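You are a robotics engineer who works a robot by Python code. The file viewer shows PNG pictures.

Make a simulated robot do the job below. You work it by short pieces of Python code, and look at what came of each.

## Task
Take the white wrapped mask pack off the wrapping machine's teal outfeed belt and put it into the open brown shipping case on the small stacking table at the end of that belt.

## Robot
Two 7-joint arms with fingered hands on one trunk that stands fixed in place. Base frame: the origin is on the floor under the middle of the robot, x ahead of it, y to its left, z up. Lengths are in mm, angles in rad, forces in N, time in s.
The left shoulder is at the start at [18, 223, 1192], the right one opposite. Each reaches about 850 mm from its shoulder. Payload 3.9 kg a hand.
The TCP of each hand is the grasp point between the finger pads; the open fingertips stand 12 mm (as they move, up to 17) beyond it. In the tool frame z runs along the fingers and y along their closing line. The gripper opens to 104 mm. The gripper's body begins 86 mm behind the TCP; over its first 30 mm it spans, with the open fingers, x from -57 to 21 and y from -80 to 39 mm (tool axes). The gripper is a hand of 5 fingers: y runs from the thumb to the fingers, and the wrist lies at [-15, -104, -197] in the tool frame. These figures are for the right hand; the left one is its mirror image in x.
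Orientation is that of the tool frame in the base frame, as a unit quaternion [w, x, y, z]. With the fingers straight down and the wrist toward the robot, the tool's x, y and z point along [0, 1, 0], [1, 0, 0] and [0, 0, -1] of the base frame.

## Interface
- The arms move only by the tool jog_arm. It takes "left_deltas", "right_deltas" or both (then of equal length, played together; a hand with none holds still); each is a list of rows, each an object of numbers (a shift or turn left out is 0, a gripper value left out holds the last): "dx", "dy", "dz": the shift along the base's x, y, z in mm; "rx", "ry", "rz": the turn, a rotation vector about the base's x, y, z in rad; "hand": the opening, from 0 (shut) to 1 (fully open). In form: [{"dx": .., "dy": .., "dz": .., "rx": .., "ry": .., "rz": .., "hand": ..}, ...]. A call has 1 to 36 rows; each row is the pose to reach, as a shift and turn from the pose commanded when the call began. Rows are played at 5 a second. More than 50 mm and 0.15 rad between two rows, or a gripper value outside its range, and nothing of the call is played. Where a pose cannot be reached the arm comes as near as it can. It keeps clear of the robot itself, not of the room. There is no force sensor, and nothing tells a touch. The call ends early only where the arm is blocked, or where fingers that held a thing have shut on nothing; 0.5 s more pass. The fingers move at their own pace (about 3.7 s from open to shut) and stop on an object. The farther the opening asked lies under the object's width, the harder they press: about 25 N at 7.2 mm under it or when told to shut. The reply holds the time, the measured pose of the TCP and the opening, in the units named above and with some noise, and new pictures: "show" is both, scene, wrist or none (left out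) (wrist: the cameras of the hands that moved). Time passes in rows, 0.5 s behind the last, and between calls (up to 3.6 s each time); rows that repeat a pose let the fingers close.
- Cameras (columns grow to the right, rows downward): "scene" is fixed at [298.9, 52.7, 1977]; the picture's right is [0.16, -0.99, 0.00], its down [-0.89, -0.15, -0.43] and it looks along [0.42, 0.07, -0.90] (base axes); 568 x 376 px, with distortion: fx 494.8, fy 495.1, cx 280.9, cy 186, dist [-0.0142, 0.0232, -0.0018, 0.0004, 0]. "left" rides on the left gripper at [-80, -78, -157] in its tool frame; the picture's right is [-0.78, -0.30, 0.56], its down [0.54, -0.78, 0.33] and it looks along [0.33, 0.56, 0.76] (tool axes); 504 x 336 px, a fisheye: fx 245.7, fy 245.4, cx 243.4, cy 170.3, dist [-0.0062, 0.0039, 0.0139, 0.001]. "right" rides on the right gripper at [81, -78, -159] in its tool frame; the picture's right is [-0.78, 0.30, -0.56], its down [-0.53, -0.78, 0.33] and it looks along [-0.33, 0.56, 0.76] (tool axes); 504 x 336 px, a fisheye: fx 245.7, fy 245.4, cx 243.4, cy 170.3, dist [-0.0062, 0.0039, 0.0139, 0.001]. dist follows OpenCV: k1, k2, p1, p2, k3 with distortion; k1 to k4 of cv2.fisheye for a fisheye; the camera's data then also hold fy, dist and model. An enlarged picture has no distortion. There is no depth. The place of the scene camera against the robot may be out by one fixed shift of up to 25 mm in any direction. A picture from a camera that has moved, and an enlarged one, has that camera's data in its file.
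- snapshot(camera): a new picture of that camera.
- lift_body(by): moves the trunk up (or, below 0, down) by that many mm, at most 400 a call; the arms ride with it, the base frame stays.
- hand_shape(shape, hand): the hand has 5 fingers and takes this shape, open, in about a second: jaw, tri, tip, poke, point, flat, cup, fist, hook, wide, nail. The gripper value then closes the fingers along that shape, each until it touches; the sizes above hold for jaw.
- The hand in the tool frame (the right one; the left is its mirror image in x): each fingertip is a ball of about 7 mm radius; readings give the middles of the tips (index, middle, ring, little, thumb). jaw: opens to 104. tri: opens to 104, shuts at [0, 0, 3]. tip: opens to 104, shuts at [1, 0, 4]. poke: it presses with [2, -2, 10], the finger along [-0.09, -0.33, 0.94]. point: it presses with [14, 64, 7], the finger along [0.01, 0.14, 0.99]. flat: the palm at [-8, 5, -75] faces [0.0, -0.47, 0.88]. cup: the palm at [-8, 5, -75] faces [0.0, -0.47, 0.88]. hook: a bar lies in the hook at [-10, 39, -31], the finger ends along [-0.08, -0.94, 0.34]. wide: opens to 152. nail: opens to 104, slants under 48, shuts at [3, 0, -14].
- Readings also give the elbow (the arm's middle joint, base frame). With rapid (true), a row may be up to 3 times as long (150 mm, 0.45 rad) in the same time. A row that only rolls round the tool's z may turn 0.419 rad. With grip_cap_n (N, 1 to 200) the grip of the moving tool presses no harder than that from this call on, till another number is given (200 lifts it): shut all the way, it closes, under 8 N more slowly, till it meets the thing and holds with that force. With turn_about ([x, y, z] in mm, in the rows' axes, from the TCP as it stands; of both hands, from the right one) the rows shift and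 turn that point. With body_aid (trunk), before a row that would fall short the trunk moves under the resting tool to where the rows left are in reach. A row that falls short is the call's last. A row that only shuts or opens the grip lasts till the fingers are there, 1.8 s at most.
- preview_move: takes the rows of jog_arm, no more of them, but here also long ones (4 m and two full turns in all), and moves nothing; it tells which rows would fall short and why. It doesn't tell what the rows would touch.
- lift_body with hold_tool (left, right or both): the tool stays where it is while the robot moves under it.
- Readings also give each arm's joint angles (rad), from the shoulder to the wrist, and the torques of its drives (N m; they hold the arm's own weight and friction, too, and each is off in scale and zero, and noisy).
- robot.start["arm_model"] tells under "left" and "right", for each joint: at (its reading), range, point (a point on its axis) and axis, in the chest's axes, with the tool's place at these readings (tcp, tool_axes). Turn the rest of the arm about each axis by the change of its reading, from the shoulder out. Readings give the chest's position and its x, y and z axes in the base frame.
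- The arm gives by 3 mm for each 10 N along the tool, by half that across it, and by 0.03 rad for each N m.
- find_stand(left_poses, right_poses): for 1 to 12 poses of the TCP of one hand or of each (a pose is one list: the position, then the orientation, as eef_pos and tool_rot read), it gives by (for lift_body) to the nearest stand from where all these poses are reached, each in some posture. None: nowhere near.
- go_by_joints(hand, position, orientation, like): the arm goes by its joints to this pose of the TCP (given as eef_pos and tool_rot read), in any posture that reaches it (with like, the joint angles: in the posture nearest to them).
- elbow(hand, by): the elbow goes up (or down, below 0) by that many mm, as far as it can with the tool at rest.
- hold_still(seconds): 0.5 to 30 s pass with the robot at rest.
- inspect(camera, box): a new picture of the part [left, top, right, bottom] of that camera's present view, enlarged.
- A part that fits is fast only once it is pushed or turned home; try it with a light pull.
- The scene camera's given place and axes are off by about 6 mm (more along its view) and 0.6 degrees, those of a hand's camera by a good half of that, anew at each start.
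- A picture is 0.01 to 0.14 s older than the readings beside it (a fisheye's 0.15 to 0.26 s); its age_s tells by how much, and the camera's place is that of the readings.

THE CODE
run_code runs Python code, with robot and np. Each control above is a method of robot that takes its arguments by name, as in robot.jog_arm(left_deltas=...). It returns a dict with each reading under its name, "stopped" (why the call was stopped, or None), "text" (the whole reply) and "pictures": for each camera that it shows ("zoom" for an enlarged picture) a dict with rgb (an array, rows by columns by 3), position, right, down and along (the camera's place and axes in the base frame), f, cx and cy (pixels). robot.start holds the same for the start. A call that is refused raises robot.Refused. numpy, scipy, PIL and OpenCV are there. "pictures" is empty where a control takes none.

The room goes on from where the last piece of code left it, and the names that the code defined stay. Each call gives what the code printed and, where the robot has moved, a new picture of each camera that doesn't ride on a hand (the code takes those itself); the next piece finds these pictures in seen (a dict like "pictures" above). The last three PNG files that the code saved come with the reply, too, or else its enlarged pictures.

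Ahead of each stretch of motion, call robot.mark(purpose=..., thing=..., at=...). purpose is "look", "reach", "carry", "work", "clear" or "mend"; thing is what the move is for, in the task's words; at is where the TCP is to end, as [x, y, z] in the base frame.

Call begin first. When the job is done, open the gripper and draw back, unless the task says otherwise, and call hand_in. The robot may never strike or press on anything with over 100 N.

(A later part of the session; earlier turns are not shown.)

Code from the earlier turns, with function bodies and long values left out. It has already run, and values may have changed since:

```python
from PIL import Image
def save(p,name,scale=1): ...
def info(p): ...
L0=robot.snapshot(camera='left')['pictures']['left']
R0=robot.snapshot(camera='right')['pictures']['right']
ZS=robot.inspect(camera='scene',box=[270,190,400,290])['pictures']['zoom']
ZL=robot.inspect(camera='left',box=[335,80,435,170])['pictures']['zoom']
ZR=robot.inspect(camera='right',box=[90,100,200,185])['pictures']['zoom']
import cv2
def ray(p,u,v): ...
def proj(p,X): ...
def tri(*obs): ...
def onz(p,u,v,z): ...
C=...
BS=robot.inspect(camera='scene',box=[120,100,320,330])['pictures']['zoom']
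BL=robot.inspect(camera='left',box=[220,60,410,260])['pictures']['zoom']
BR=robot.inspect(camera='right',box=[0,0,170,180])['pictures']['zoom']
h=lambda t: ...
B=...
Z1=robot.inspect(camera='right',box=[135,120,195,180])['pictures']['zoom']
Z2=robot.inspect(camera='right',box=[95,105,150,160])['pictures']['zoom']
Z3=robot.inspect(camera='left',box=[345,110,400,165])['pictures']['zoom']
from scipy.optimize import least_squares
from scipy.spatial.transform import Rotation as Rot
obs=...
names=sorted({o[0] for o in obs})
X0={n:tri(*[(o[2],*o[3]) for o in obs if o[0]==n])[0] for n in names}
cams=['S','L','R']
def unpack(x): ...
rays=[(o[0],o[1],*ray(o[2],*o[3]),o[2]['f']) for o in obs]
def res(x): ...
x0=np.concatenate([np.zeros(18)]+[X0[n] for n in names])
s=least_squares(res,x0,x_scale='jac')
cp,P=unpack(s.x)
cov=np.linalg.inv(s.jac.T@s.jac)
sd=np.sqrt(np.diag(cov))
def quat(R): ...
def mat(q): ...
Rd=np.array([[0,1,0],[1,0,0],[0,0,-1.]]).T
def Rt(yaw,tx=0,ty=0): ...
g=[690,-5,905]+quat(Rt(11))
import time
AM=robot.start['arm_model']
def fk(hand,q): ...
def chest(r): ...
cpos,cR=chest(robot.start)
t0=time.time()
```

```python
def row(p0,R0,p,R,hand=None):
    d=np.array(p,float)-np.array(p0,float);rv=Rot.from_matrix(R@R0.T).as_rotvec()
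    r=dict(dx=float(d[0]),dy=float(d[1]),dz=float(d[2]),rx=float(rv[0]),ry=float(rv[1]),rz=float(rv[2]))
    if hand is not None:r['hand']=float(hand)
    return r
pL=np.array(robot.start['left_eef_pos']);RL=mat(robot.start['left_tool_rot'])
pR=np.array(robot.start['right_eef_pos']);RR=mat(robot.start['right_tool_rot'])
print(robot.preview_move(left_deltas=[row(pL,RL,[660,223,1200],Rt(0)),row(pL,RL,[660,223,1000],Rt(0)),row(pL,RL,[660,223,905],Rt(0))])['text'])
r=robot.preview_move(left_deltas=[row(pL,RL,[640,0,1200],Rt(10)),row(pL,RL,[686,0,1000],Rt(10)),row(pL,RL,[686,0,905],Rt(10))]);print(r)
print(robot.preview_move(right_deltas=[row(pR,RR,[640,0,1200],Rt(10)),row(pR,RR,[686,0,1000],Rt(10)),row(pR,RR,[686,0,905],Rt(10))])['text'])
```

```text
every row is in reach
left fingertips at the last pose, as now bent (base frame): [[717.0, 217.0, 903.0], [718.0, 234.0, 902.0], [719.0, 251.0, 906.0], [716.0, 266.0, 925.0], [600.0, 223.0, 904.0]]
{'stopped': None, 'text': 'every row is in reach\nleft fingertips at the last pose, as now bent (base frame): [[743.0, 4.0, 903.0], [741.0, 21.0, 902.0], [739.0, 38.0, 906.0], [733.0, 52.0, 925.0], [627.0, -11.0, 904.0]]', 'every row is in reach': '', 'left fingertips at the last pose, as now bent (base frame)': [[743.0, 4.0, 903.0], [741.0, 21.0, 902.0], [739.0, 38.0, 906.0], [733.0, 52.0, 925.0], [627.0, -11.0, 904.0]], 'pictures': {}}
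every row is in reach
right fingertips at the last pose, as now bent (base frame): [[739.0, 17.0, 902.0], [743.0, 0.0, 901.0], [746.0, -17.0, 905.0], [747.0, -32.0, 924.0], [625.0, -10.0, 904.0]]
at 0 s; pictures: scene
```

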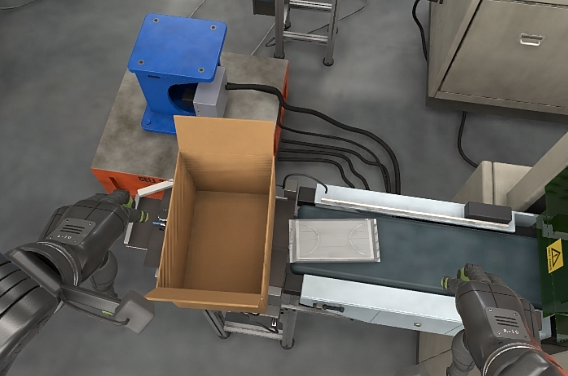

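```python
lo=np.array(AM['left']['range'])[:,0];hi=np.array(AM['left']['range'])[:,1]
def fkw(q,ch):
    p,R,pts,ax=fk('left',q);return ch[0]+ch[1]@p,ch[1]@R,ch[0]+pts@ch[1].T
def swivel(pts):
    s,e,w=pts[1],pts[3],pts[5];n=(w-s)/np.linalg.norm(w-s)
    up=np.array([0,0,1.])-n*n[2];up/=np.linalg.norm(up);lf=np.cross(up,n)
    return np.degrees(np.arctan2((e-s)@lf,(e-s)@up))
def ik(p,R,q0,ch,sw=None):
    def f(q):
        a,b,pts=fkw(q,ch)
        r=list(a-p)+list(200*cv2.Rodrigues(b@R.T)[0].ravel())
        r+= [0.05*(swivel(pts)-sw)] if sw is not None else list(0.3*(q-q0))
        return r
    s=least_squares(f,np.clip(q0,lo+1e-3,hi-1e-3),bounds=(lo,hi));return s.x,np.linalg.norm(s.fun[:6])
def quadpts(a,b,c,d,n=30,m=20):
    u=np.linspace(0,1,n)[:,None,None];v=np.linspace(0,1,m)[None,:,None]
    return ((1-v)*((1-u)*a+u*b)+v*((1-u)*d+u*c)).reshape(-1,3)
def casepts(P):
    dn=np.array([0,0,-212.]);o=[]
    for a,b in(('FL','FR'),('FR','NR'),('NR','NL'),('NL','FL')):
        o.append(quadpts(P['rim'+a],P['rim'+b],P['rim'+b]+dn,P['rim'+a]+dn,50,35))
    o.append(quadpts(P['rimNL'],P['rimNR'],P['flapNR'],P['flapNL']));o.append(quadpts(P['rimFL'],P['rimFR'],P['flapFR'],P['flapFL']))
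    return np.vstack(o)
CP=casepts(P)
def segd(a,b,X):
    t=np.clip((X-a)@(b-a)/((b-a)@(b-a)),0,1);d=np.linalg.norm(X-a-t[:,None]*(b-a),axis=1);i=d.argmin();return round(d[i],1),round(t[i],2)
ch0=(cpos,cR);q0=np.array(robot.start['left_joint angles'])
for z in(1010,907):
  q=q0
  for sw in(90,60,45,30,15,0):
    q,e=ik(np.array([687,-3,z]),Rt(9.7),q,ch0,sw);pts=fkw(q,ch0)[2]
    print(z,sw,np.round(q,2),round(e,1),round(swivel(pts)),np.round(pts[3]),segd(pts[5],pts[3],CP))
# min-norm tracking
q=q0;print(swivel(fkw(q,ch0)[2]))
for t in np.linspace(0,1,16):
    p=(1-t)**2*pL+2*t*(1-t)*np.array([670,10,1260])+t*t*np.array([687,-3,1010])
    q,e=ik(p,Rt(9.7*t),q,ch0);pts=fkw(q,ch0)[2]
    print(np.round(p),np.round(q,2),round(e,1),round(swivel(pts)),np.round(pts[3]),segd(pts[5],pts[3],CP))
for z in(1500,1560):
    print(z,[(x,robot.find_stand(left_poses=[[x,223,z]+quat(Rt(0,-45))]).get('by')) for x in range(600,860,15)])
```

```text
1010 90 [ 1.62 -0.06 -1.56  0.69  1.05 -1.21  1.  ] 0.0 90 [ 345.  184. 1200.] (np.float64(56.6), np.float64(0.59))
1010 60 [ 1.79 -0.1  -2.05  0.69  1.52 -1.04  1.06] 0.0 60 [ 340.  173. 1243.] (np.float64(81.7), np.float64(0.56))
1010 45 [ 1.79 -0.1  -2.05  0.69  1.52 -1.04  1.06] 0.0 60 [ 340.  173. 1243.] (np.float64(81.7), np.float64(0.56))
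1010 30 [ 1.91 -0.2  -2.52  0.69  2.03 -0.86  1.02] 0.0 30 [ 327.  144. 1275.] (np.float64(105.0), np.float64(0.52))
1010 15 [ 1.91 -0.2  -2.52  0.69  2.03 -0.86  1.02] 0.0 30 [ 327.  144. 1275.] (np.float64(105.0), np.float64(0.52))
1010 0 [ 1.92 -0.22 -2.57  0.69  2.08 -0.85  1.01] 0.0 27 [ 326.  141. 1277.] (np.float64(106.9), np.float64(0.51))
907 90 [ 1.46 -0.09 -1.63  0.61  0.97 -1.06  1.06] 0.0 90 [ 341.  173. 1146.] (np.float64(41.5), np.float64(0.58))
907 60 [ 1.61 -0.13 -2.11  0.61  1.43 -0.91  1.13] 0.0 60 [ 342.  162. 1183.] (np.float64(40.5), np.float64(0.6))
907 45 [ 1.67 -0.18 -2.35  0.61  1.67 -0.83  1.13] 0.0 45 [ 339.  150. 1199.] (np.float64(47.7), np.float64(0.6))
907 30 [ 1.67 -0.18 -2.35  0.61  1.67 -0.83  1.13] 0.0 45 [ 339.  150. 1199.] (np.float64(47.7), np.float64(0.6))
907 15 [ 1.71 -0.23 -2.57  0.61  1.91 -0.76  1.11] 0.0 32 [ 336.  137. 1210.] (np.float64(56.8), np.float64(0.59))
907 0 [ 1.71 -0.23 -2.57  0.61  1.91 -0.76  1.11] 0.0 32 [ 336.  137. 1210.] (np.float64(56.8), np.float64(0.59))
117.97131512774376
[ 436.  275. 1410.] [ 2.28  0.72 -1.15  1.31  1.48 -2.01  0.58] 0.0 118 [ 214.  424. 1361.] (np.float64(324.9), np.float64(1.0))
[ 466.  241. 1389.] [ 2.24  0.66 -1.2   1.31  1.46 -1.93  0.64] 0.0 111 [ 232.  408. 1359.] (np.float64(306.7), np.float64(1.0))
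[ 494.  209. 1368.] [ 2.2   0.59 -1.25  1.3   1.44 -1.86  0.7 ] 0.0 105 [ 248.  390. 1357.] (np.float64(289.2), np.float64(1.0))
[ 521.  179. 1346.] [ 2.17  0.53 -1.29  1.27  1.42 -1.79  0.74] 0.0 101 [ 263.  371. 1353.] (np.float64(272.6), np.float64(1.0))
[ 545.  152. 1323.] [ 2.13  0.46 -1.34  1.23  1.39 -1.73  0.78] 0.0 97 [ 277.  351. 1348.] (np.float64(257.1), np.float64(1.0))
[ 568.  126. 1299.] [ 2.1   0.4  -1.38  1.19  1.37 -1.67  0.81] 0.0 94 [ 290.  331. 1342.] (np.float64(242.9), np.float64(1.0))
[ 588.  103. 1274.] [ 2.06  0.33 -1.42  1.14  1.35 -1.61  0.84] 0.0 92 [ 301.  311. 1335.] (np.float64(230.0), np.float64(1.0))
[ 607.   83. 1248.] [ 2.02  0.27 -1.45  1.08  1.32 -1.56  0.86] 0.0 90 [ 311.  292. 1325.] (np.float64(217.3), np.float64(0.94))
[ 624.   64. 1221.] [ 1.98  0.22 -1.48  1.02  1.3  -1.51  0.88] 0.0 88 [ 319.  273. 1315.] (np.float64(202.7), np.float64(0.86))
[ 639.   48. 1194.] [ 1.94  0.16 -1.51  0.96  1.28 -1.46  0.9 ] 0.0 87 [ 326.  255. 1302.] (np.float64(186.2), np.float64(0.77))
[ 652.   34. 1166.] [ 1.9   0.11 -1.54  0.91  1.26 -1.41  0.92] 0.0 86 [ 332.  239. 1289.] (np.float64(167.8), np.float64(0.7))
[ 662.   22. 1136.] [ 1.85  0.06 -1.57  0.85  1.24 -1.36  0.93] 0.0 85 [ 337.  224. 1275.] (np.float64(147.7), np.float64(0.64))
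[ 672.   12. 1106.] [ 1.81  0.02 -1.59  0.8   1.22 -1.31  0.95] 0.0 85 [ 340.  210. 1259.] (np.float64(126.1), np.float64(0.58))
[ 679.    5. 1075.] [ 1.76 -0.01 -1.62  0.75  1.19 -1.27  0.97] 0.0 84 [ 343.  199. 1243.] (np.float64(103.9), np.float64(0.58))
[ 684.   -0. 1043.] [ 1.71 -0.04 -1.64  0.72  1.17 -1.22  1.  ] 0.0 84 [ 344.  190. 1226.] (np.float64(82.1), np.float64(0.58))
[ 687.   -3. 1010.] [ 1.66 -0.06 -1.66  0.69  1.14 -1.18  1.02] 0.0 84 [ 345.  183. 1209.] (np.float64(61.4), np.float64(0.59))
1500 [(600, 0.0), (615, 0.0), (630, 0.0), (645, 0.0), (660, 0.0), (675, 0.0), (690, 0.0), (705, None), (720, None), (735, None), (750, None), (765, None), (780, None), (795, None), (810, None), (825, None), (840, None), (855, None)]
1560 [(600, 0.0), (615, 0.0), (630, 0.0), (645, None), (660, None), (675, None), (690, None), (705, None), (720, None), (735, None), (750, None), (765, None), (780, None), (795, None), (810, None), (825, None), (840, None), (855, None)]
at 0 s; pictures: scene
```

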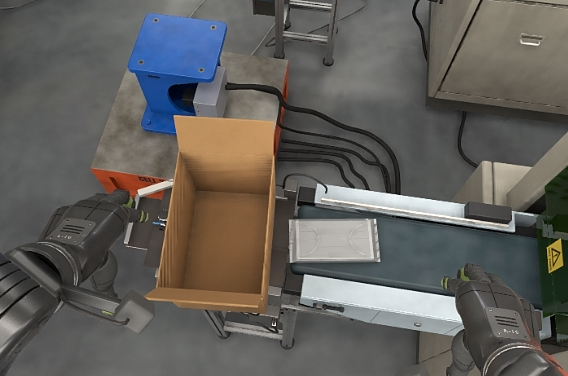

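```python
H1=robot.inspect(camera='scene',box=[0,170,200,376])['pictures']['zoom']
H2=robot.inspect(camera='scene',box=[410,250,568,376])['pictures']['zoom']
def overlay(p,name,Xs,scale=2,cam=None):
    im=cv2.resize(np.ascontiguousarray(p['rgb']).astype(np.uint8),None,fx=scale,fy=scale,interpolation=cv2.INTER_CUBIC)
    pp=corr(p,cam) if cam else p
    for X,col in Xs:
        for u,v in proj(pp,X):
            if abs(u)<3000 and abs(v)<3000: cv2.circle(im,(int((u+.5)*scale),int((v+.5)*scale)),2,col,-1)
    Image.fromarray(im).save(name)
def corr(p,c):
    q=dict(p);R=Rot.from_rotvec(cp[c][3:]);q['position']=np.array(p['position'])+cp[c][:3]
    for k in('right','down','along'):q[k]=R.apply(p[k])
    return q
pts=fkw(q0,ch0)[2]
overlay(H1,'h1.png',[(pts[5:],(255,0,0)),(pL+np.array(robot.start['left_fingertips'])@RL.T,(255,0,255)),([L0['position']],(0,255,255))],cam='S')
overlay(H2,'h2.png',[(pR+np.array(robot.start['right_fingertips'])@RR.T,(255,0,255))],cam='S')
print(info(H1))
for x,z in((720,1500),(740,1500),(760,1500),(800,1500),(740,1100),(730,1200),(745,1200),(760,1000),(740,1000)):
    print(x,z,robot.preview_move(left_deltas=[row(pL,RL,[x,208,z],Rt(0,-45 if z>1400 else 0))])['text'].split('left fingertips')[0])
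```

```text
{'position': [298.9, 52.7, 1977.0], 'right': [0.1624, -0.9867, 0.0], 'down': [-0.8923, -0.1468, -0.4269], 'along': [0.4212, 0.0693, -0.9043], 'f': 900.4, 'cx': 527.9, 'cy': 28.9, 'age_s': 0.107}
720 1500 every row is in reach

740 1500 every row is in reach

760 1500 left hand would fall short: row 1 (row 1: the arm is stretched; short by 29.0 mm and 0.07 rad; the last pose is in reach with the trunk moved by 50.0 mm; with body_aid the robot looks for a place from which the rows are in reach)

800 1500 left hand would fall short: row 1 (row 1: the arm is stretched; short by 91.0 mm and 0.192 rad; no clear posture reaches the last pose from here; with body_aid the robot looks for a place from which the rows are in reach)

740 1100 every row is in reach

730 1200 left hand would fall short: row 1 (row 1: the arm is stretched; short by 13.0 mm and 0.0 rad; the last pose is in reach with the trunk moved by 50.0 mm; with body_aid the robot looks for a place from which the rows are in reach)

745 1200 left hand would fall short: row 1 (row 1: the arm is stretched; short by 38.0 mm and 0.0 rad; no clear posture reaches the last pose from here; it does with the tool turned by [0.367, -0.367, 0.0] rad about the base axes; with body_aid the robot looks for a place from which the rows are in reach)

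760 1000 left hand would fall short: row 1 (row 1: the arm is stretched; short by 6.0 mm and 0.0 rad; the last pose is in reach with the trunk moved by -50.0 mm; with body_aid the robot looks for a place from which the rows are in reach)

740 1000 every row is in reach
at 0 s; pictures: scene, h1.png, h2.png
```

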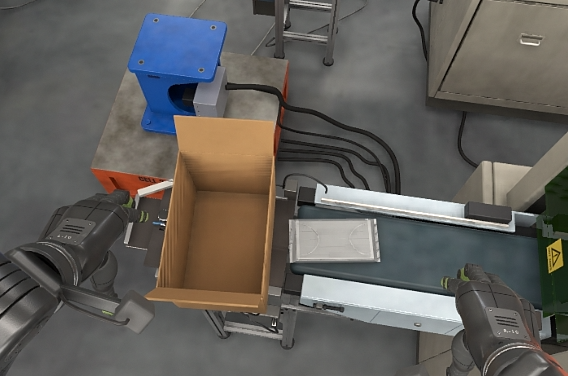

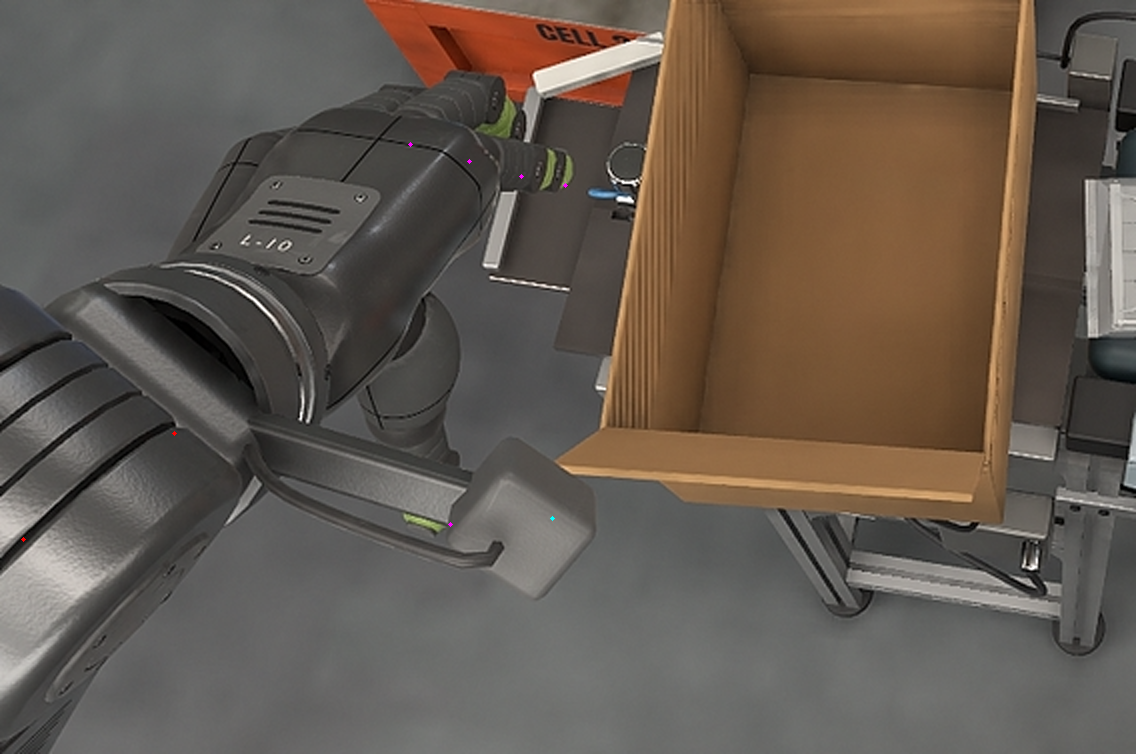

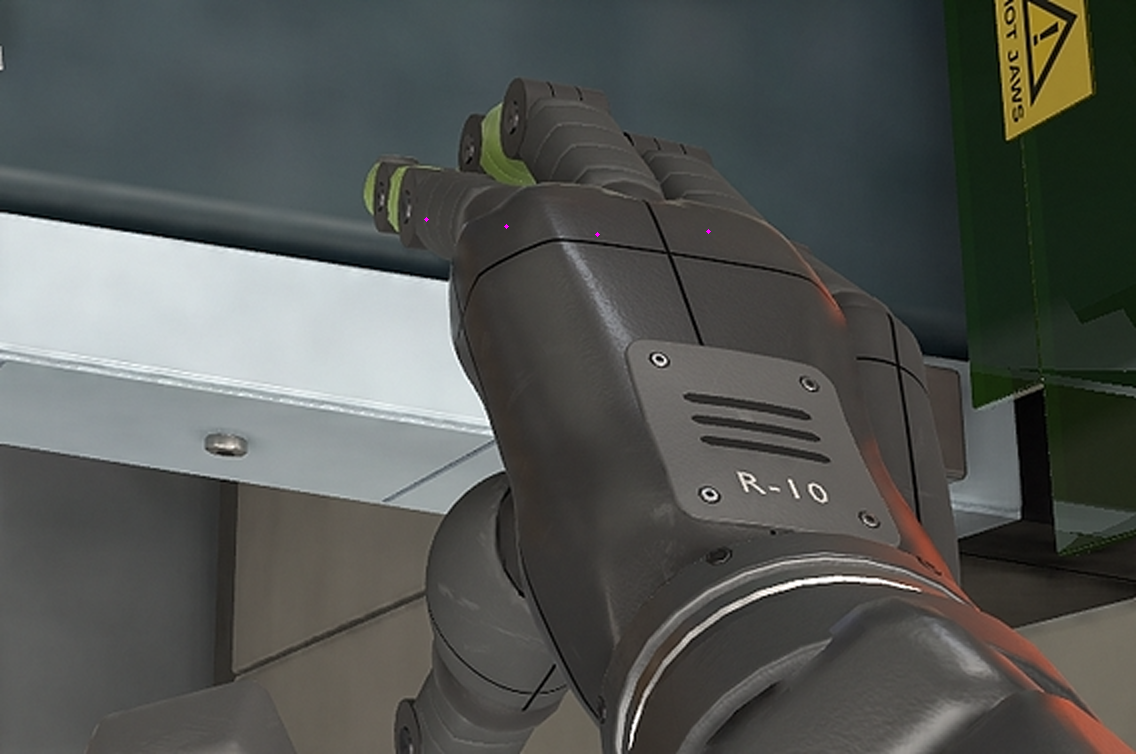

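```python
from scipy.optimize import minimize
from scipy.spatial import cKDTree
def ik(p,R,q0,ch,sw=None):
    def f(q):
        a,b,pts=fkw(q,ch)
        r=list(a-p)+list(200*Rot.from_matrix(b@R.T).as_rotvec())
        r+= [0.3*((swivel(pts)-sw+180)%360-180)] if sw is not None else list(0.3*(q-q0))
        return r
    s=least_squares(f,np.clip(q0,lo+1e-3,hi-1e-3),bounds=(lo,hi));return s.x,np.linalg.norm(s.fun[:6])
for off in(0,15):
  q=q0
  for sw in(180,165,150,135,120,90,60,45,35):
    q,e=ik(np.array([687+off*.17,-3-off,907]),Rt(9.7),q,ch0,sw);pts=fkw(q,ch0)[2]
    print(off,sw,np.round(q,2),round(e,1),round(swivel(pts)),np.round(pts[3]),segd(pts[5],pts[3],CP))
def rects(P):
    dn=np.array([0,0,-212.]);o=[]
    for a,b in(('FL','FR'),('FR','NR'),('NR','NL'),('NL','FL')): o.append((P['rim'+a],P['rim'+b]-P['rim'+a],dn))
    for s_ in 'NF': o.append((P['rim'+s_+'L'],P['rim'+s_+'R']-P['rim'+s_+'L'],(P['flap'+s_+'L']-P['rim'+s_+'L']+P['flap'+s_+'R']-P['rim'+s_+'R'])/2))
    return o
RC=rects(P)
def dcase(X):
    X=np.atleast_2d(X);D=[]
    for o,a,b in RC:
        u=np.clip((X-o)@a/(a@a),0,1);v=np.clip((X-o)@b/(b@b),0,1)
        D.append(np.linalg.norm(X-o-u[:,None]*a-v[:,None]*b,axis=1))
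    return np.array(D).T
HS=np.array([[-6,66,0,9],[28,66,0,9],[45,64,-19,9],[-12,72,-30,10],[20,72,-30,10],[48,62,-40,10],[-5,40,-65,18],[40,40,-65,18],[0,-67,0,9],[0,-62,-30,13],[0,-50,-70,20],[15,-20,-95,42],[15,-56,-133,42],[15,-71,-153,42],[15,-104,-197,48],[-78,-82,-163,26]],float)
def spheres(q,ch):
    p,R,pts=fkw(q,ch);t=np.linspace(0.1,1,10)[:,None]
    X=np.vstack([p+HS[:,:3]@R.T,pts[5]*(1-t)+pts[3]*t]);r=np.concatenate([HS[:,3],44+12*t[:,0]]);return X,r,p,R,pts
def packc(p,R,off): return p+np.array([[off+a*102,b*52,c*8] for a in(-1,1) for b in(-1,1) for c in(-1,1)])@R.T
cc=np.mean([P['rim'+k] for k in('FL','FR','NL','NR')],0);cyaw=np.radians(5.5);ca=np.array([np.cos(cyaw),np.sin(cyaw),0]);cb=np.array([-np.sin(cyaw),np.cos(cyaw),0])
FLOOR=870
def place(ch,off,yaw,m=10,w=0.1):
    qi,e=ik(np.array([600,235,960.]),Rt(yaw,20),q0,ch,40)
    def cons(q):
        X,r,p,R,pts=spheres(q,ch);K=packc(p,R,off)
        return np.concatenate([(dcase(X)-r[:,None]-m).ravel(),142-m-np.abs((K-cc)@ca),95-m-np.abs((K-cc)@cb),K[:,2]-FLOOR])/50
    def obj(q):
        p,R,_=fkw(q,ch);K=packc(p,R,off);return (K[:,2].mean()+w*K[:,2].max())/50
    s=minimize(obj,qi,method='SLSQP',constraints={'type':'ineq','fun':cons},bounds=list(zip(lo+.06,hi-.06)),options={'maxiter':200})
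    X,r,p,R,pts=spheres(s.x,ch);K=packc(p,R,off)
    e=Rot.from_matrix(Rd.T@R).as_euler('ZXY',degrees=True)*[-1,1,1]
    print(off,yaw,s.success,'q',np.round(s.x,2),'sw',round(swivel(pts)),'tcp',np.round(p),'eul',np.round(e),'wrist',np.round(pts[5]),'z',np.round([K[:,2].min(),K[:,2].mean(),K[:,2].max()]))
    return s.x
for dz in(0,85):
    ch=(cpos+[0,0,dz],cR);print('trunk',dz)
    for off in(5,20):
        for yaw in(-84,96): place(ch,off,yaw)
```

```text
0 180 [ 1.13 -0.35 -0.17  0.61 -0.35 -1.2   0.59] 0.0 180 [ 302.  107. 1071.] (np.float64(90.4), np.float64(0.46))
0 165 [ 1.16 -0.28 -0.41  0.61 -0.13 -1.22  0.68] 0.0 165 [ 310.  125. 1074.] (np.float64(81.2), np.float64(0.48))
0 150 [ 1.2  -0.21 -0.66  0.61  0.09 -1.22  0.76] 0.0 150 [ 318.  142. 1081.] (np.float64(71.6), np.float64(0.5))
0 135 [ 1.25 -0.16 -0.9   0.61  0.31 -1.2   0.85] 0.0 135 [ 325.  156. 1093.] (np.float64(62.3), np.float64(0.52))
0 120 [ 1.31 -0.12 -1.14  0.61  0.53 -1.17  0.93] 0.0 120 [ 332.  166. 1109.] (np.float64(53.8), np.float64(0.54))
0 90 [ 1.46 -0.09 -1.63  0.61  0.97 -1.06  1.06] 0.0 90 [ 341.  173. 1146.] (np.float64(41.5), np.float64(0.58))
0 60 [ 1.61 -0.13 -2.11  0.61  1.43 -0.91  1.13] 0.0 60 [ 342.  162. 1183.] (np.float64(40.5), np.float64(0.6))
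0 45 [ 1.67 -0.18 -2.35  0.61  1.67 -0.83  1.13] 0.0 45 [ 339.  150. 1199.] (np.float64(47.8), np.float64(0.6))
0 35 [ 1.7  -0.22 -2.51  0.61  1.85 -0.77  1.12] 0.0 35 [ 337.  140. 1207.] (np.float64(54.4), np.float64(0.59))
15 180 [ 1.19 -0.38 -0.16  0.49 -0.37 -1.15  0.64] 0.0 -180 [ 306.   99. 1090.] (np.float64(98.3), np.float64(0.51))
15 165 [ 1.21 -0.32 -0.41  0.49 -0.14 -1.16  0.71] 0.0 165 [ 312.  112. 1092.] (np.float64(90.6), np.float64(0.53))
15 150 [ 1.24 -0.27 -0.65  0.49  0.08 -1.17  0.78] 0.0 150 [ 318.  125. 1097.] (np.float64(82.8), np.float64(0.55))
15 135 [ 1.29 -0.22 -0.9   0.49  0.31 -1.15  0.85] 0.0 135 [ 324.  135. 1106.] (np.float64(75.1), np.float64(0.56))
15 120 [ 1.34 -0.19 -1.14  0.49  0.53 -1.13  0.91] 0.0 120 [ 329.  143. 1118.] (np.float64(68.3), np.float64(0.58))
15 90 [ 1.46 -0.17 -1.63  0.49  0.99 -1.04  1.02] 0.0 90 [ 336.  148. 1146.] (np.float64(58.6), np.float64(0.62))
15 60 [ 1.58 -0.2  -2.12  0.49  1.47 -0.91  1.07] 0.0 60 [ 336.  139. 1174.] (np.float64(58.5), np.float64(0.63))
15 45 [ 1.63 -0.24 -2.36  0.49  1.73 -0.85  1.07] 0.0 45 [ 334.  130. 1186.] (np.float64(63.6), np.float64(0.63))
15 35 [ 1.65 -0.27 -2.52  0.49  1.9  -0.8   1.06] 0.0 35 [ 332.  123. 1192.] (np.float64(68.4), np.float64(0.62))
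trunk 0
5 -84 True q [ 1.88  0.3  -2.51  0.9   2.53 -1.06 -1.28] sw 40 tcp [600. 238. 934.] eul [-84.  28.   4.] wrist [ 603.  239. 1158.] z [898. 935. 972.]
5 96 True q [ 1.91  0.28 -2.51  1.    2.17 -1.18  2.14] sw 39 tcp [612. 220. 931.] eul [96. 27. -2.] wrist [ 590.  213. 1153.] z [897. 931. 964.]
20 -84 True q [ 1.89  0.3  -2.51  0.91  2.54 -1.09 -1.2 ] sw 40 tcp [588. 237. 935.] eul [-81.  28.  -0.] wrist [ 602.  241. 1158.] z [904. 935. 966.]
20 96 True q [ 1.91  0.28 -2.51  1.    2.13 -1.13  2.2 ] sw 39 tcp [627. 221. 933.] eul [96. 27. -6.] wrist [ 590.  212. 1153.] z [890. 931. 971.]
trunk 85
5 -84 True q [ 1.66  0.27 -2.51  0.77  2.49 -0.83 -0.93] sw 39 tcp [613. 238. 916.] eul [-60.  24.   6.] wrist [ 602.  247. 1139.] z [878. 916. 955.]
5 96 True q [ 1.69  0.28 -2.51  0.87  2.13 -1.06  2.09] sw 39 tcp [610. 240. 913.] eul [96. 27. -1.] wrist [ 591.  234. 1136.] z [880. 913. 946.]
20 -84 True q [ 1.66  0.27 -2.51  0.75  2.57 -0.92 -1.04] sw 38 tcp [597. 237. 917.] eul [-66.  25.   1.] wrist [ 604.  252. 1140.] z [887. 917. 948.]
20 96 True q [ 1.69  0.28 -2.51  0.87  2.1  -1.    2.16] sw 39 tcp [625. 241. 915.] eul [96. 27. -6.] wrist [ 591.  234. 1136.] z [873. 913. 953.]
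at 0 s; pictures: none, as the robot has not moved
```

```python
pre=np.array([688,-14,1020.]);qpre,e=ik(pre,Rt(9.7),np.array([1.9,-.2,-2.4,.6,1.9,-.9,1.0]),ch0,38);print(np.round(qpre,3),e)
for t in np.linspace(0,1,11):
    X,r,p,R,pts=spheres(q0+(qpre-q0)*t,ch0)
    print(np.round(p),np.round(R[:,2],2),round((dcase(X)-r[:,None]).min()),round(np.linalg.norm(X-np.array(R0['position']),axis=1).min()))
```

```text
[ 1.878 -0.206 -2.391  0.618  1.917 -0.941  1.003] 1.4475182291937685e-13
[ 435.  274. 1410.] [-0. -0. -1.] 252 243
[ 479.  232. 1374.] [-0.07 -0.01 -1.  ] 219 211
[ 517.  192. 1333.] [-0.13 -0.02 -0.99] 178 203
[ 550.  156. 1287.] [-0.18 -0.03 -0.98] 138 218
[ 578.  125. 1239.] [-0.21 -0.03 -0.98] 103 251
[ 602.   98. 1192.] [-0.22 -0.03 -0.98] 91 285
[ 623.   74. 1147.] [-0.21 -0.03 -0.98] 57 301
[ 641.   53. 1106.] [-0.18 -0.02 -0.98] 44 313
[ 658.   33. 1070.] [-0.14 -0.01 -0.99] 52 321
[ 674.   11. 1041.] [-0.08 -0.   -1.  ] 66 326
[ 688.  -14. 1020.] [ 0. -0. -1.] 57 329
at 0 s; pictures: none, as the robot has not moved
```

```python
robot.mark(purpose='reach',thing='white wrapped mask pack',at=[688,-12,908])
r=robot.hand_shape(shape='wide',hand='left');print(r['left_fingertips'],r['left_opening'])
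r=robot.go_by_joints(hand='left',position=pre.tolist(),orientation=quat(Rt(9.7)),like=qpre.tolist());print(r['text'])
r1=r
L1=robot.snapshot(camera='left')['pictures']['left'];R1=robot.snapshot(camera='right')['pictures']['right'];S1=robot.snapshot(camera='scene')['pictures']['scene']
save(L1,'l1.png',2);save(R1,'r1.png',2);save(S1,'s1.png',2)
```

```text
[[-6.1, 81.4, -13.1], [10.8, 82.2, -11.9], [28.3, 80.3, -13.4], [44.3, 75.3, -33.5], [0.8, -83.3, -14.5]] 149.3
t: 3.8
left_eef_pos: [687.0, -12.5, 1020.3]
left_tool_rot: [0.0, 0.643, 0.766, -0.002]
left_opening: 152.1
left_shape: wide
left_fingertips: [[-5.7, 82.0, -15.4], [10.7, 82.9, -12.5], [28.4, 84.4, -17.0], [45.0, 75.8, -35.9], [-1.1, -83.8, -14.9]]
left_joint angles: [1.649, -0.101, -1.578, 0.621, 1.087, -1.216, 0.986]
left_joint torques: [20.5, 0.09, 2.36, 0.37, -0.65, 0.54, -0.08]
left_elbow: [341.8, 172.2, 1208.8]
right_eef_pos: [418.9, -126.6, 1382.3]
right_tool_rot: [-0.001, 0.707, 0.707, 0.0]
right_opening: 103.6
right_shape: jaw
right_fingertips: [[5.9, 57.5, 3.4], [-11.1, 59.0, 4.9], [-28.2, 58.9, 0.1], [-43.1, 57.3, -19.2], [-0.2, -58.7, 2.1]]
right_joint angles: [2.335, 0.508, -1.283, 1.47, -1.522, 1.909, -2.161]
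right_joint torques: [12.75, -2.02, 4.24, -2.53, -0.64, -0.58, -0.01]
right_elbow: [236.6, -367.4, 1393.3]
trunk travel left (down, up): [-307.0, 85.0]
chest position: [-19.7, -0.8, 1192.6]
chest axes: [[0.9996, 0.0, -0.029], [0.0, 1.0, 0.0009], [0.029, -0.0009, 0.9996]]
at 4 s; pictures: scene, l1.png, r1.png, s1.png
```

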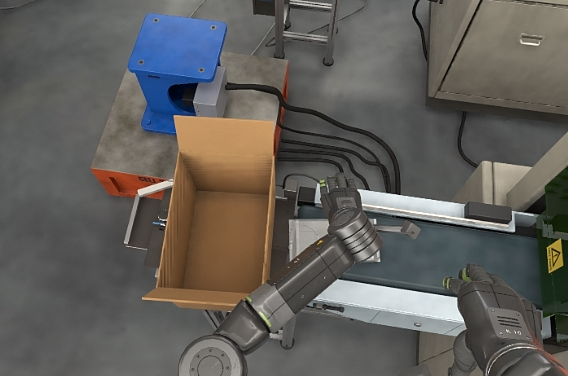

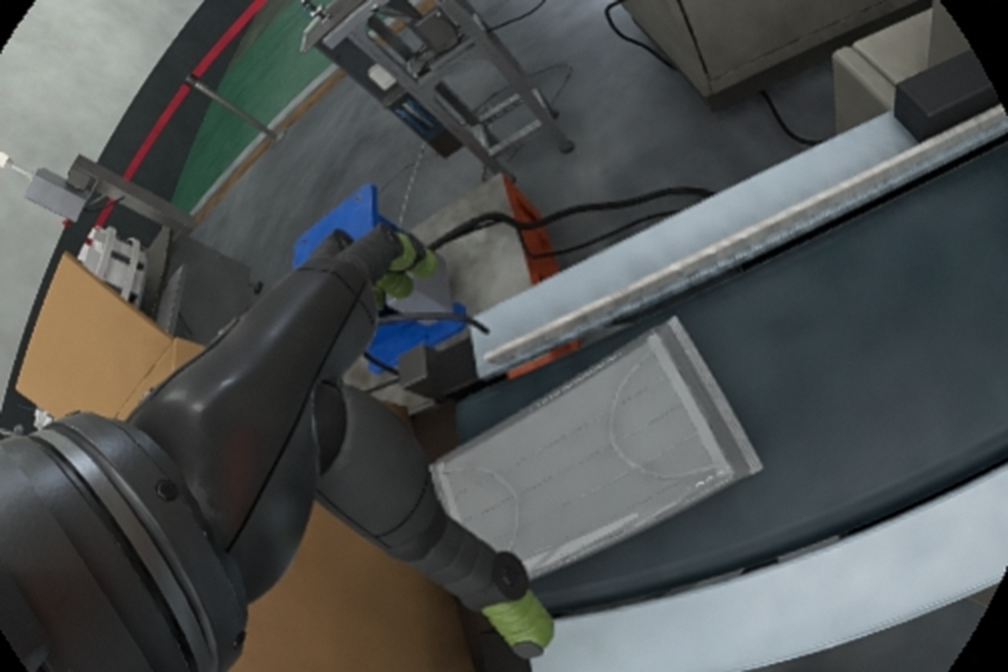

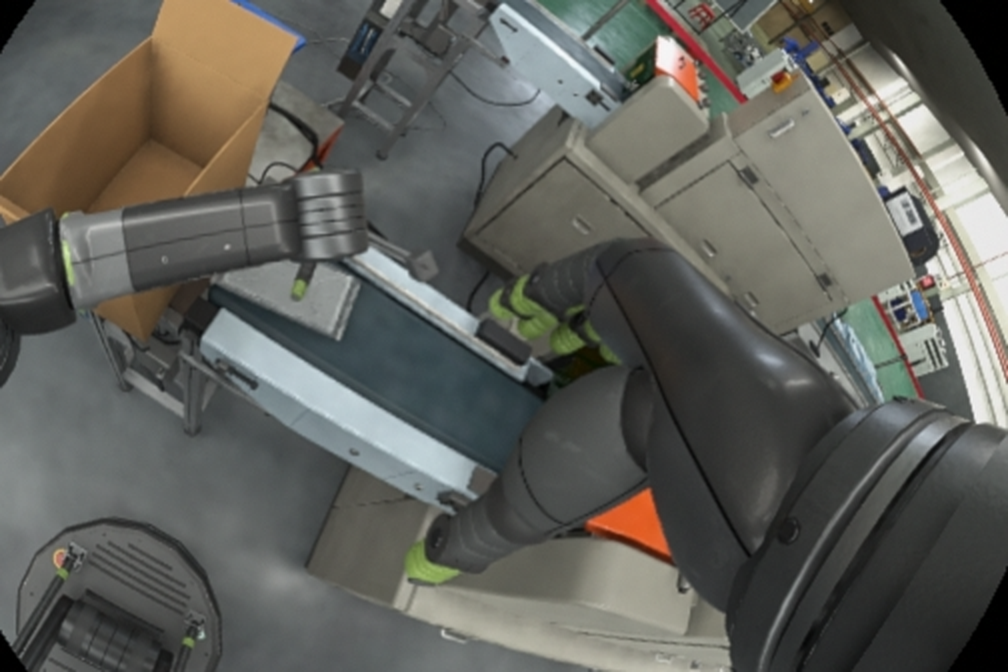

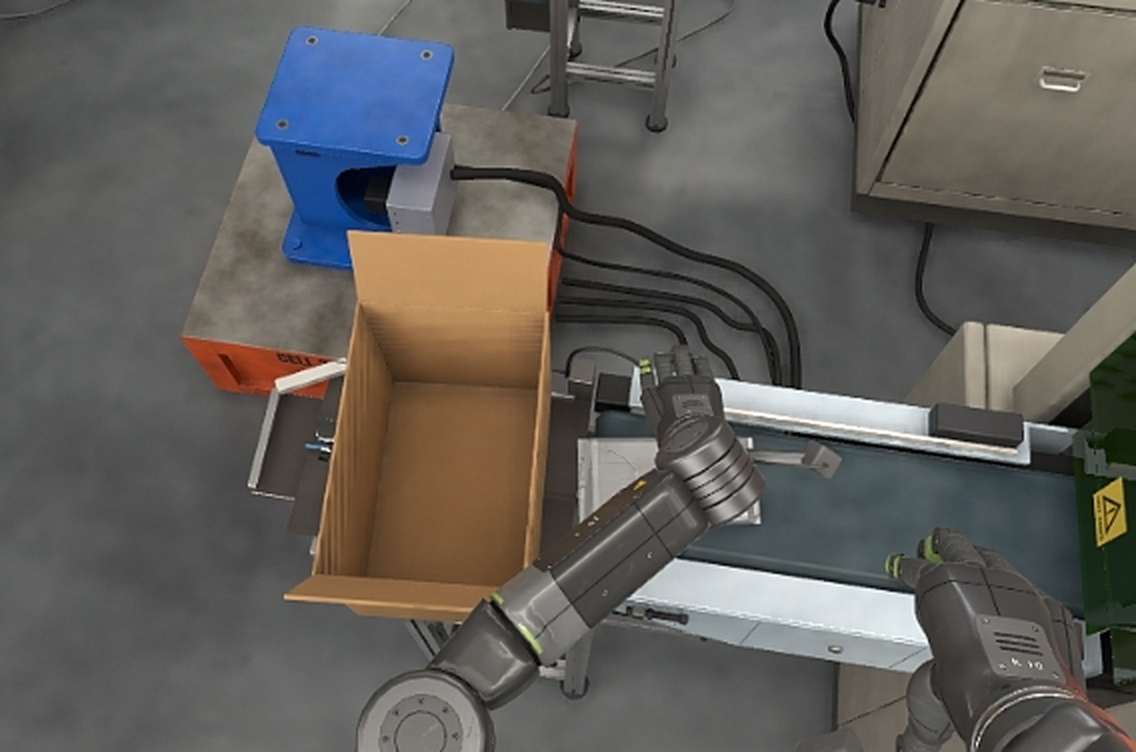

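```python
A1=robot.inspect(camera='left',box=[290,145,395,250])['pictures']['zoom']
A2=robot.inspect(camera='left',box=[195,150,335,335])['pictures']['zoom']
A3=robot.inspect(camera='scene',box=[170,165,430,376])['pictures']['zoom']
ch1=chest(r1);q1=np.array(r1['left_joint angles']);p1,Rr1,pts1=fkw(q1,ch1);print(p1,pts1,swivel(pts1))
t=np.linspace(0,1,11)[:,None]
tips1=np.array(r1['left_eef_pos'])+np.array(r1['left_fingertips'])@mat(r1['left_tool_rot']).T
save(A1,'a1.png',2);save(A2,'a2.png',2)
overlay(A3,'a3.png',[(pts1[5]*(1-t)+pts1[3]*t,(255,0,0)),(tips1,(255,0,255)),([L1['position']],(0,255,255))],cam='S',scale=3)
for p in(L1,A1,A2):print(info(p))
```

```text
[ 687.72704875  -12.81697739 1021.55770855] [[  19.20474     151.99937    1192.30914   ]
 [  19.1803728   221.49935795 1192.38043695]
 [ 116.89604455  211.63450782 1197.28722662]
 [ 342.75862917  168.62158954 1208.36444409]
 [ 428.51533558  119.6218037  1212.35728577]
 [ 582.70132299  -16.22582747 1219.04760181]
 [ 615.26473816  -10.44917444 1175.01659791]] 88.44863775688749
{'position': [627.5, -105.7, 1180.2], 'right': [-0.1586, -0.816, -0.5559], 'down': [-0.8586, 0.3919, -0.3305], 'along': [0.4876, 0.4249, -0.7627], 'f': 245.7, 'cx': 243.4, 'cy': 170.3, 'fy': 245.4, 'dist': [-0.0062, 0.0039, 0.0139, 0.001], 'model': 'fisheye', 'age_s': 0.19}
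{'position': [627.5, -105.7, 1180.2], 'right': [-0.1586, -0.816, -0.5559], 'down': [-0.8586, 0.3919, -0.3305], 'along': [0.4876, 0.4249, -0.7627], 'f': 917.8, 'cx': -177.0, 'cy': 127.3, 'age_s': 0.19}
{'position': [627.5, -105.7, 1180.2], 'right': [-0.1586, -0.816, -0.5559], 'down': [-0.8586, 0.3919, -0.3305], 'along': [0.4876, 0.4249, -0.7627], 'f': 542.2, 'cx': 189.0, 'cy': 46.9, 'age_s': 0.19}
at 4 s; pictures: a1.png, a2.png, a3.png
```

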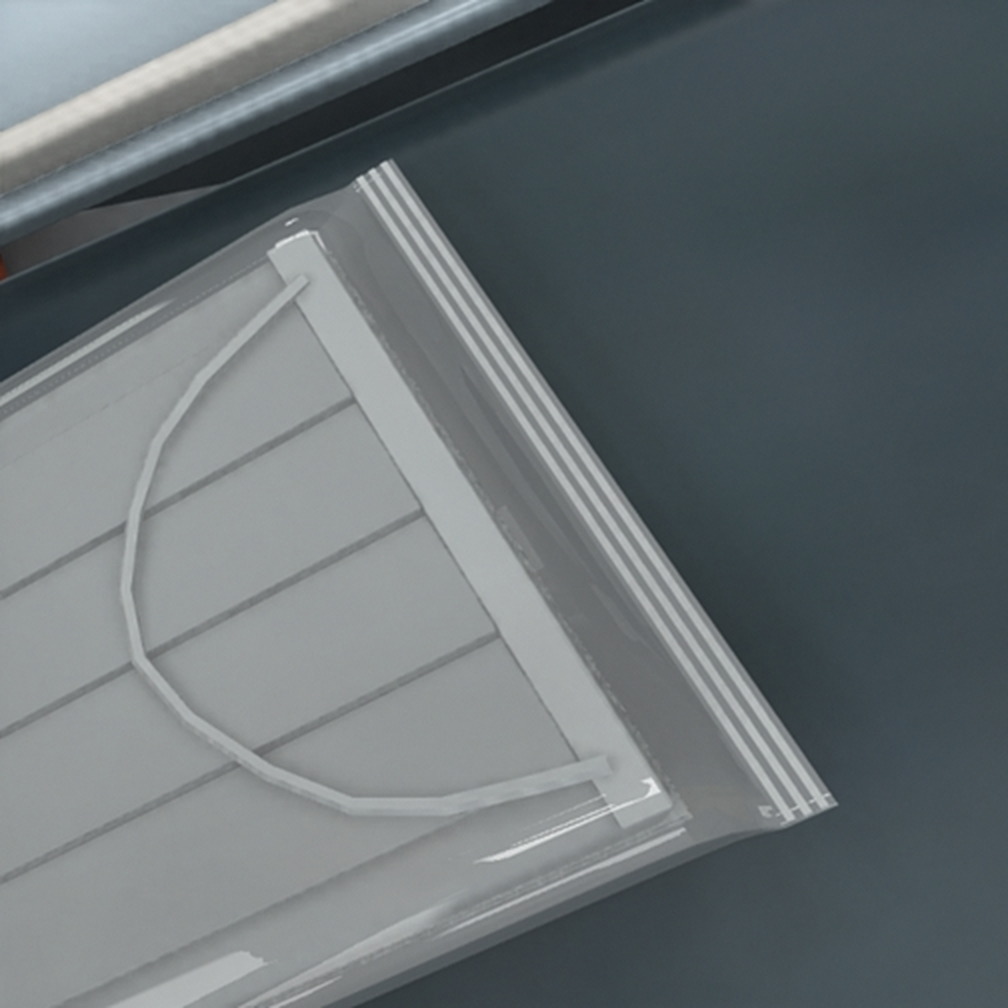

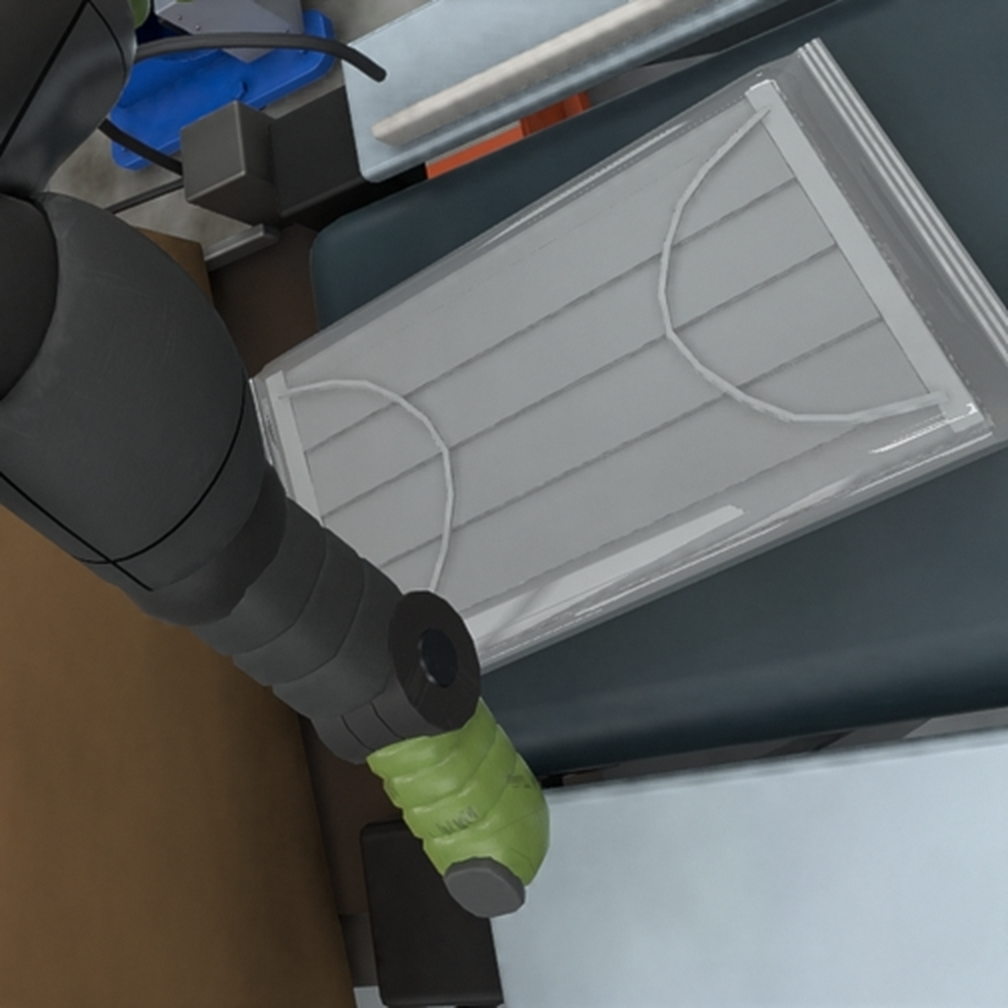

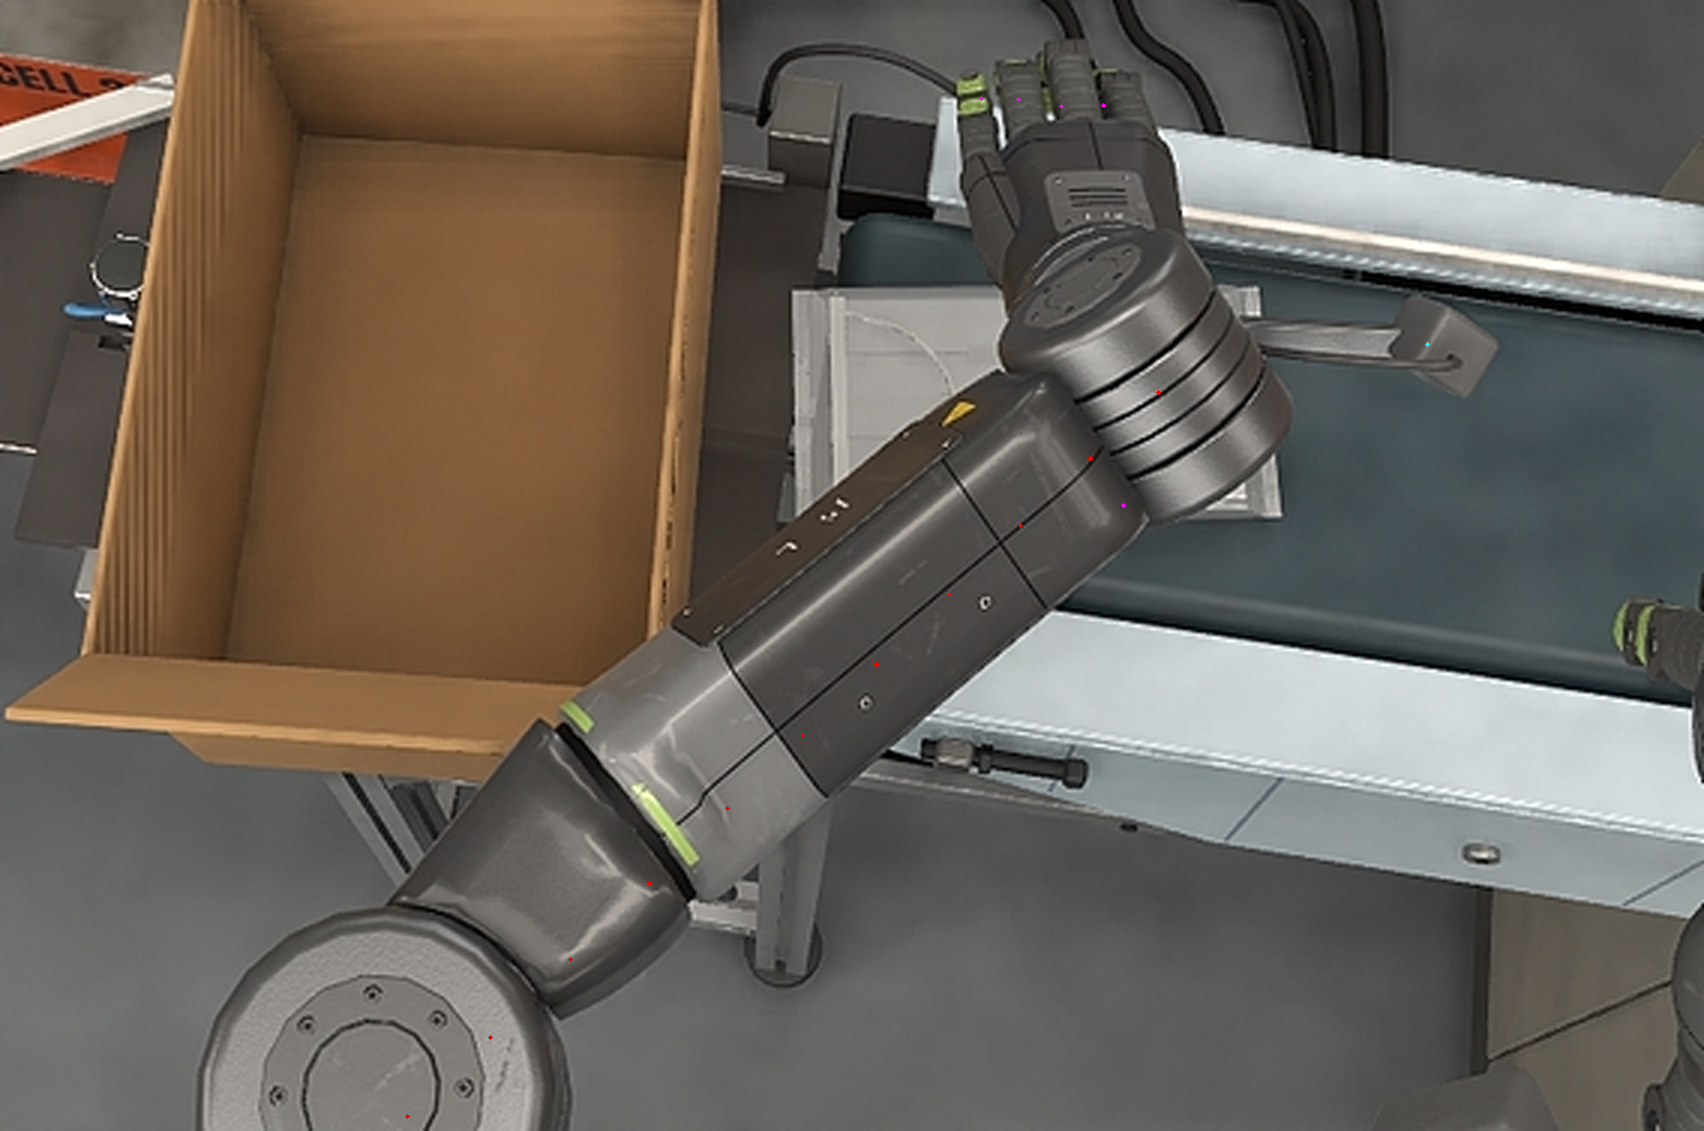

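```python
h3=lambda t:((t[0]+.5)/3-.5,(t[1]+.5)/3-.5)
obs=[o for o in obs if not(o[0]=='flapNL' and o[1]=='S')]
obs+=[('flapNL','S',A3,h3((6,713))),('pFR','L1',A1,h((393,159))),('pNR','L1',A1,h((837,804))),('m4','L1',A1,h((356,401))),('m6','L1',A1,h((499,634))),
('m4','R',Z1,h((643,464))),('m6','R',Z1,h((580,626))),('m4','S',ZS,(409,153)),('m6','S',ZS,(414,213)),('m1','L1',A2,h((305,452))),('gF','L1',A2,h((364,181))),
('flapFL','L1',L1,h((66,252))),('wrist','S',A3,h3((1147,375))),('wrist','R',R1,h((330,214)))]
obs=[o for o in obs if not(o[0]=='flapFL' and o[1]=='L1')]+[('flapFR','L1',L1,h((66,252))),('flapFL','L1',L1,h((15,386))),('rimFR','L1',L1,h((172,338)))]
names=sorted({o[0] for o in obs});cams=['S','L','R','L1']
X0={n:tri(*[(o[2],*o[3]) for o in obs if o[0]==n])[0] for n in names}
rays=[(o[0],o[1],*ray(o[2],*o[3]),o[2]['f']) for o in obs]
def unpack(x):
    cp={c:x[6*i:6*i+6] for i,c in enumerate(cams)};k=6*len(cams)
    return cp,{n:x[k+3*i:k+3+3*i] for i,n in enumerate(names)}
def res(x):
    cp,P=unpack(x);r=[];RM={c:Rot.from_rotvec(cp[c][3:]).as_matrix() for c in cams}
    for n,c,o,d,f in rays:
        v=P[n]-o-cp[c][:3];v/=np.linalg.norm(v)
        r+=list(np.cross(v,RM[c]@d)/max(1.0/f,0.0008))
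    for c in cams[:3]:
        r+=list(cp[c][:3]/(14 if c=='S' else 3));r+=list(cp[c][3:]/(0.008 if c=='S' else 0.005))
    r+=list((cp['L1'][:3]-cp['L'][:3])/1.0)+list((cp['L1'][3:]-cp['L'][3:])/0.002)
    def same(ns,s):
        z=np.array([P[n][2] for n in ns]);return list((z-z.mean())/s)
    r+=same(['pFL','pFR','pNL','pNR'],1)+same(['rimFL','rimFR','rimNL','rimNR'],1)+same(['flapFL','flapFR'],1)+same(['flapNL','flapNR'],1)+same(['m1','m3','m4','m6'],.5)
    r+=list((P['botNR'][:2]-P['rimNR'][:2])/3)+list((P['floorFL'][:2]-P['rimFL'][:2])/3)+list((P['wrist']-pts1[5])/2.5)
    return np.array(r)
s=least_squares(res,np.concatenate([np.zeros(24)]+[X0[n] for n in names]),x_scale='jac',loss='soft_l1');cp,P=unpack(s.x)
print(2*s.cost,len(s.fun));sd=np.sqrt(np.diag(np.linalg.inv(s.jac.T@s.jac)))
for c in cams:print(c,np.round(cp[c],4).tolist())
for i,n in enumerate(names):print(n,np.round(P[n],1),np.round(sd[24+3*i:27+3*i],1))
print([(o[0],o[1],round(e,1)) for o,e in zip(obs,np.linalg.norm(s.fun[:3*len(obs)].reshape(-1,3),axis=1)) if e>1.8])
```

```text
55.92731477264334 254
S [-5.306, 11.003, 3.9192, -0.004, -0.0054, -0.0009]
L [-3.8863, -5.8218, 1.6758, 0.0021, 0.0018, 0.0029]
R [0.0147, 1.2883, -4.2633, -0.0023, 0.0034, 0.0026]
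L1 [-4.7461, -6.0585, 1.3866, 0.0014, 0.0021, 0.0024]
botNR [504.5 127.3 861.3] [ 4.1  3.  12. ]
flapFL [ 789.7  350.6 1174.8] [3.5 3.  3.5]
flapFR [ 808.4  158.8 1174.8] [3.2 2.8 3.4]
flapNL [ 440.5  318.9 1155.7] [3.1 3.3 5.1]
flapNR [ 458.6  125.2 1155.7] [3.  2.7 5.1]
floorFL [764.1 342.6 887.9] [5.7 3.9 9.4]
gF [773.3  56.2 902. ] [3.3 2.7 3.7]
gN [595.6  55.7 904. ] [3.2 2.7 4.3]
m1 [689.8  81.1 918.8] [3.1 2.7 3.5]
m3 [652.   74.9 918.9] [3.1 2.7 3.6]
m4 [715.8 -74.4 918.9] [3.1 2.6 3.6]
m6 [679.1 -80.7 918.8] [3.  2.6 3.6]
pFL [717.1 108.6 911.1] [3.4 2.8 3.9]
pFR [752.3 -90.9 911.1] [3.3 2.7 3.9]
pNL [615.4  91.  911. ] [3.2 2.7 3.9]
pNR [ 650.5 -108.5  910.8] [3.  2.7 3.8]
rimFL [ 760.   347.9 1089.7] [3.8 3.1 3.9]
rimFR [ 779.4  154.2 1090.5] [3.3 2.8 3.7]
rimNL [ 476.4  318.4 1089.6] [3.1 2.9 4. ]
rimNR [ 493.6  126.3 1089.3] [2.9 2.9 4. ]
wrist [ 585.3  -15.4 1219.6] [2.9 2.2 2.4]
[('rimNL', 'R', np.float64(1.9)), ('rimNR', 'L', np.float64(2.5)), ('flapNR', 'S', np.float64(1.9)), ('rimFR', 'L1', np.float64(1.9))]
at 4 s; pictures: none, as the robot has not moved
```

```python
T1=robot.inspect(camera='left',box=[175,100,235,160])['pictures']['zoom']
T2=robot.inspect(camera='left',box=[230,275,290,335])['pictures']['zoom']
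def ring(p,c,rad=7):
    o=np.array(p['position']);d=(c-o)/np.linalg.norm(c-o);a=np.cross(d,[0,0,1]);a/=np.linalg.norm(a);b=np.cross(d,a)
    th=np.linspace(0,2*np.pi,40)[:,None];return np.vstack([c,c+rad*(np.cos(th)*a+np.sin(th)*b)])
def ov2(p,name,tips):
    im=cv2.resize(np.ascontiguousarray(p['rgb']).astype(np.uint8),None,fx=2,fy=2,interpolation=cv2.INTER_CUBIC)
    for pp,col in((p,(255,0,0)),(corr(p,'L1'),(0,255,255))):
        for c in tips:
            for u,v in proj(pp,ring(pp,c)):
                if abs(u)<3000 and abs(v)<3000: cv2.circle(im,(int((u+.5)*2),int((v+.5)*2)),2,col,-1)
    Image.fromarray(im).save(name)
ov2(T1,'t1.png',tips1);ov2(T2,'t2.png',tips1)
```

```text
at 4 s; pictures: t1.png, t2.png
```

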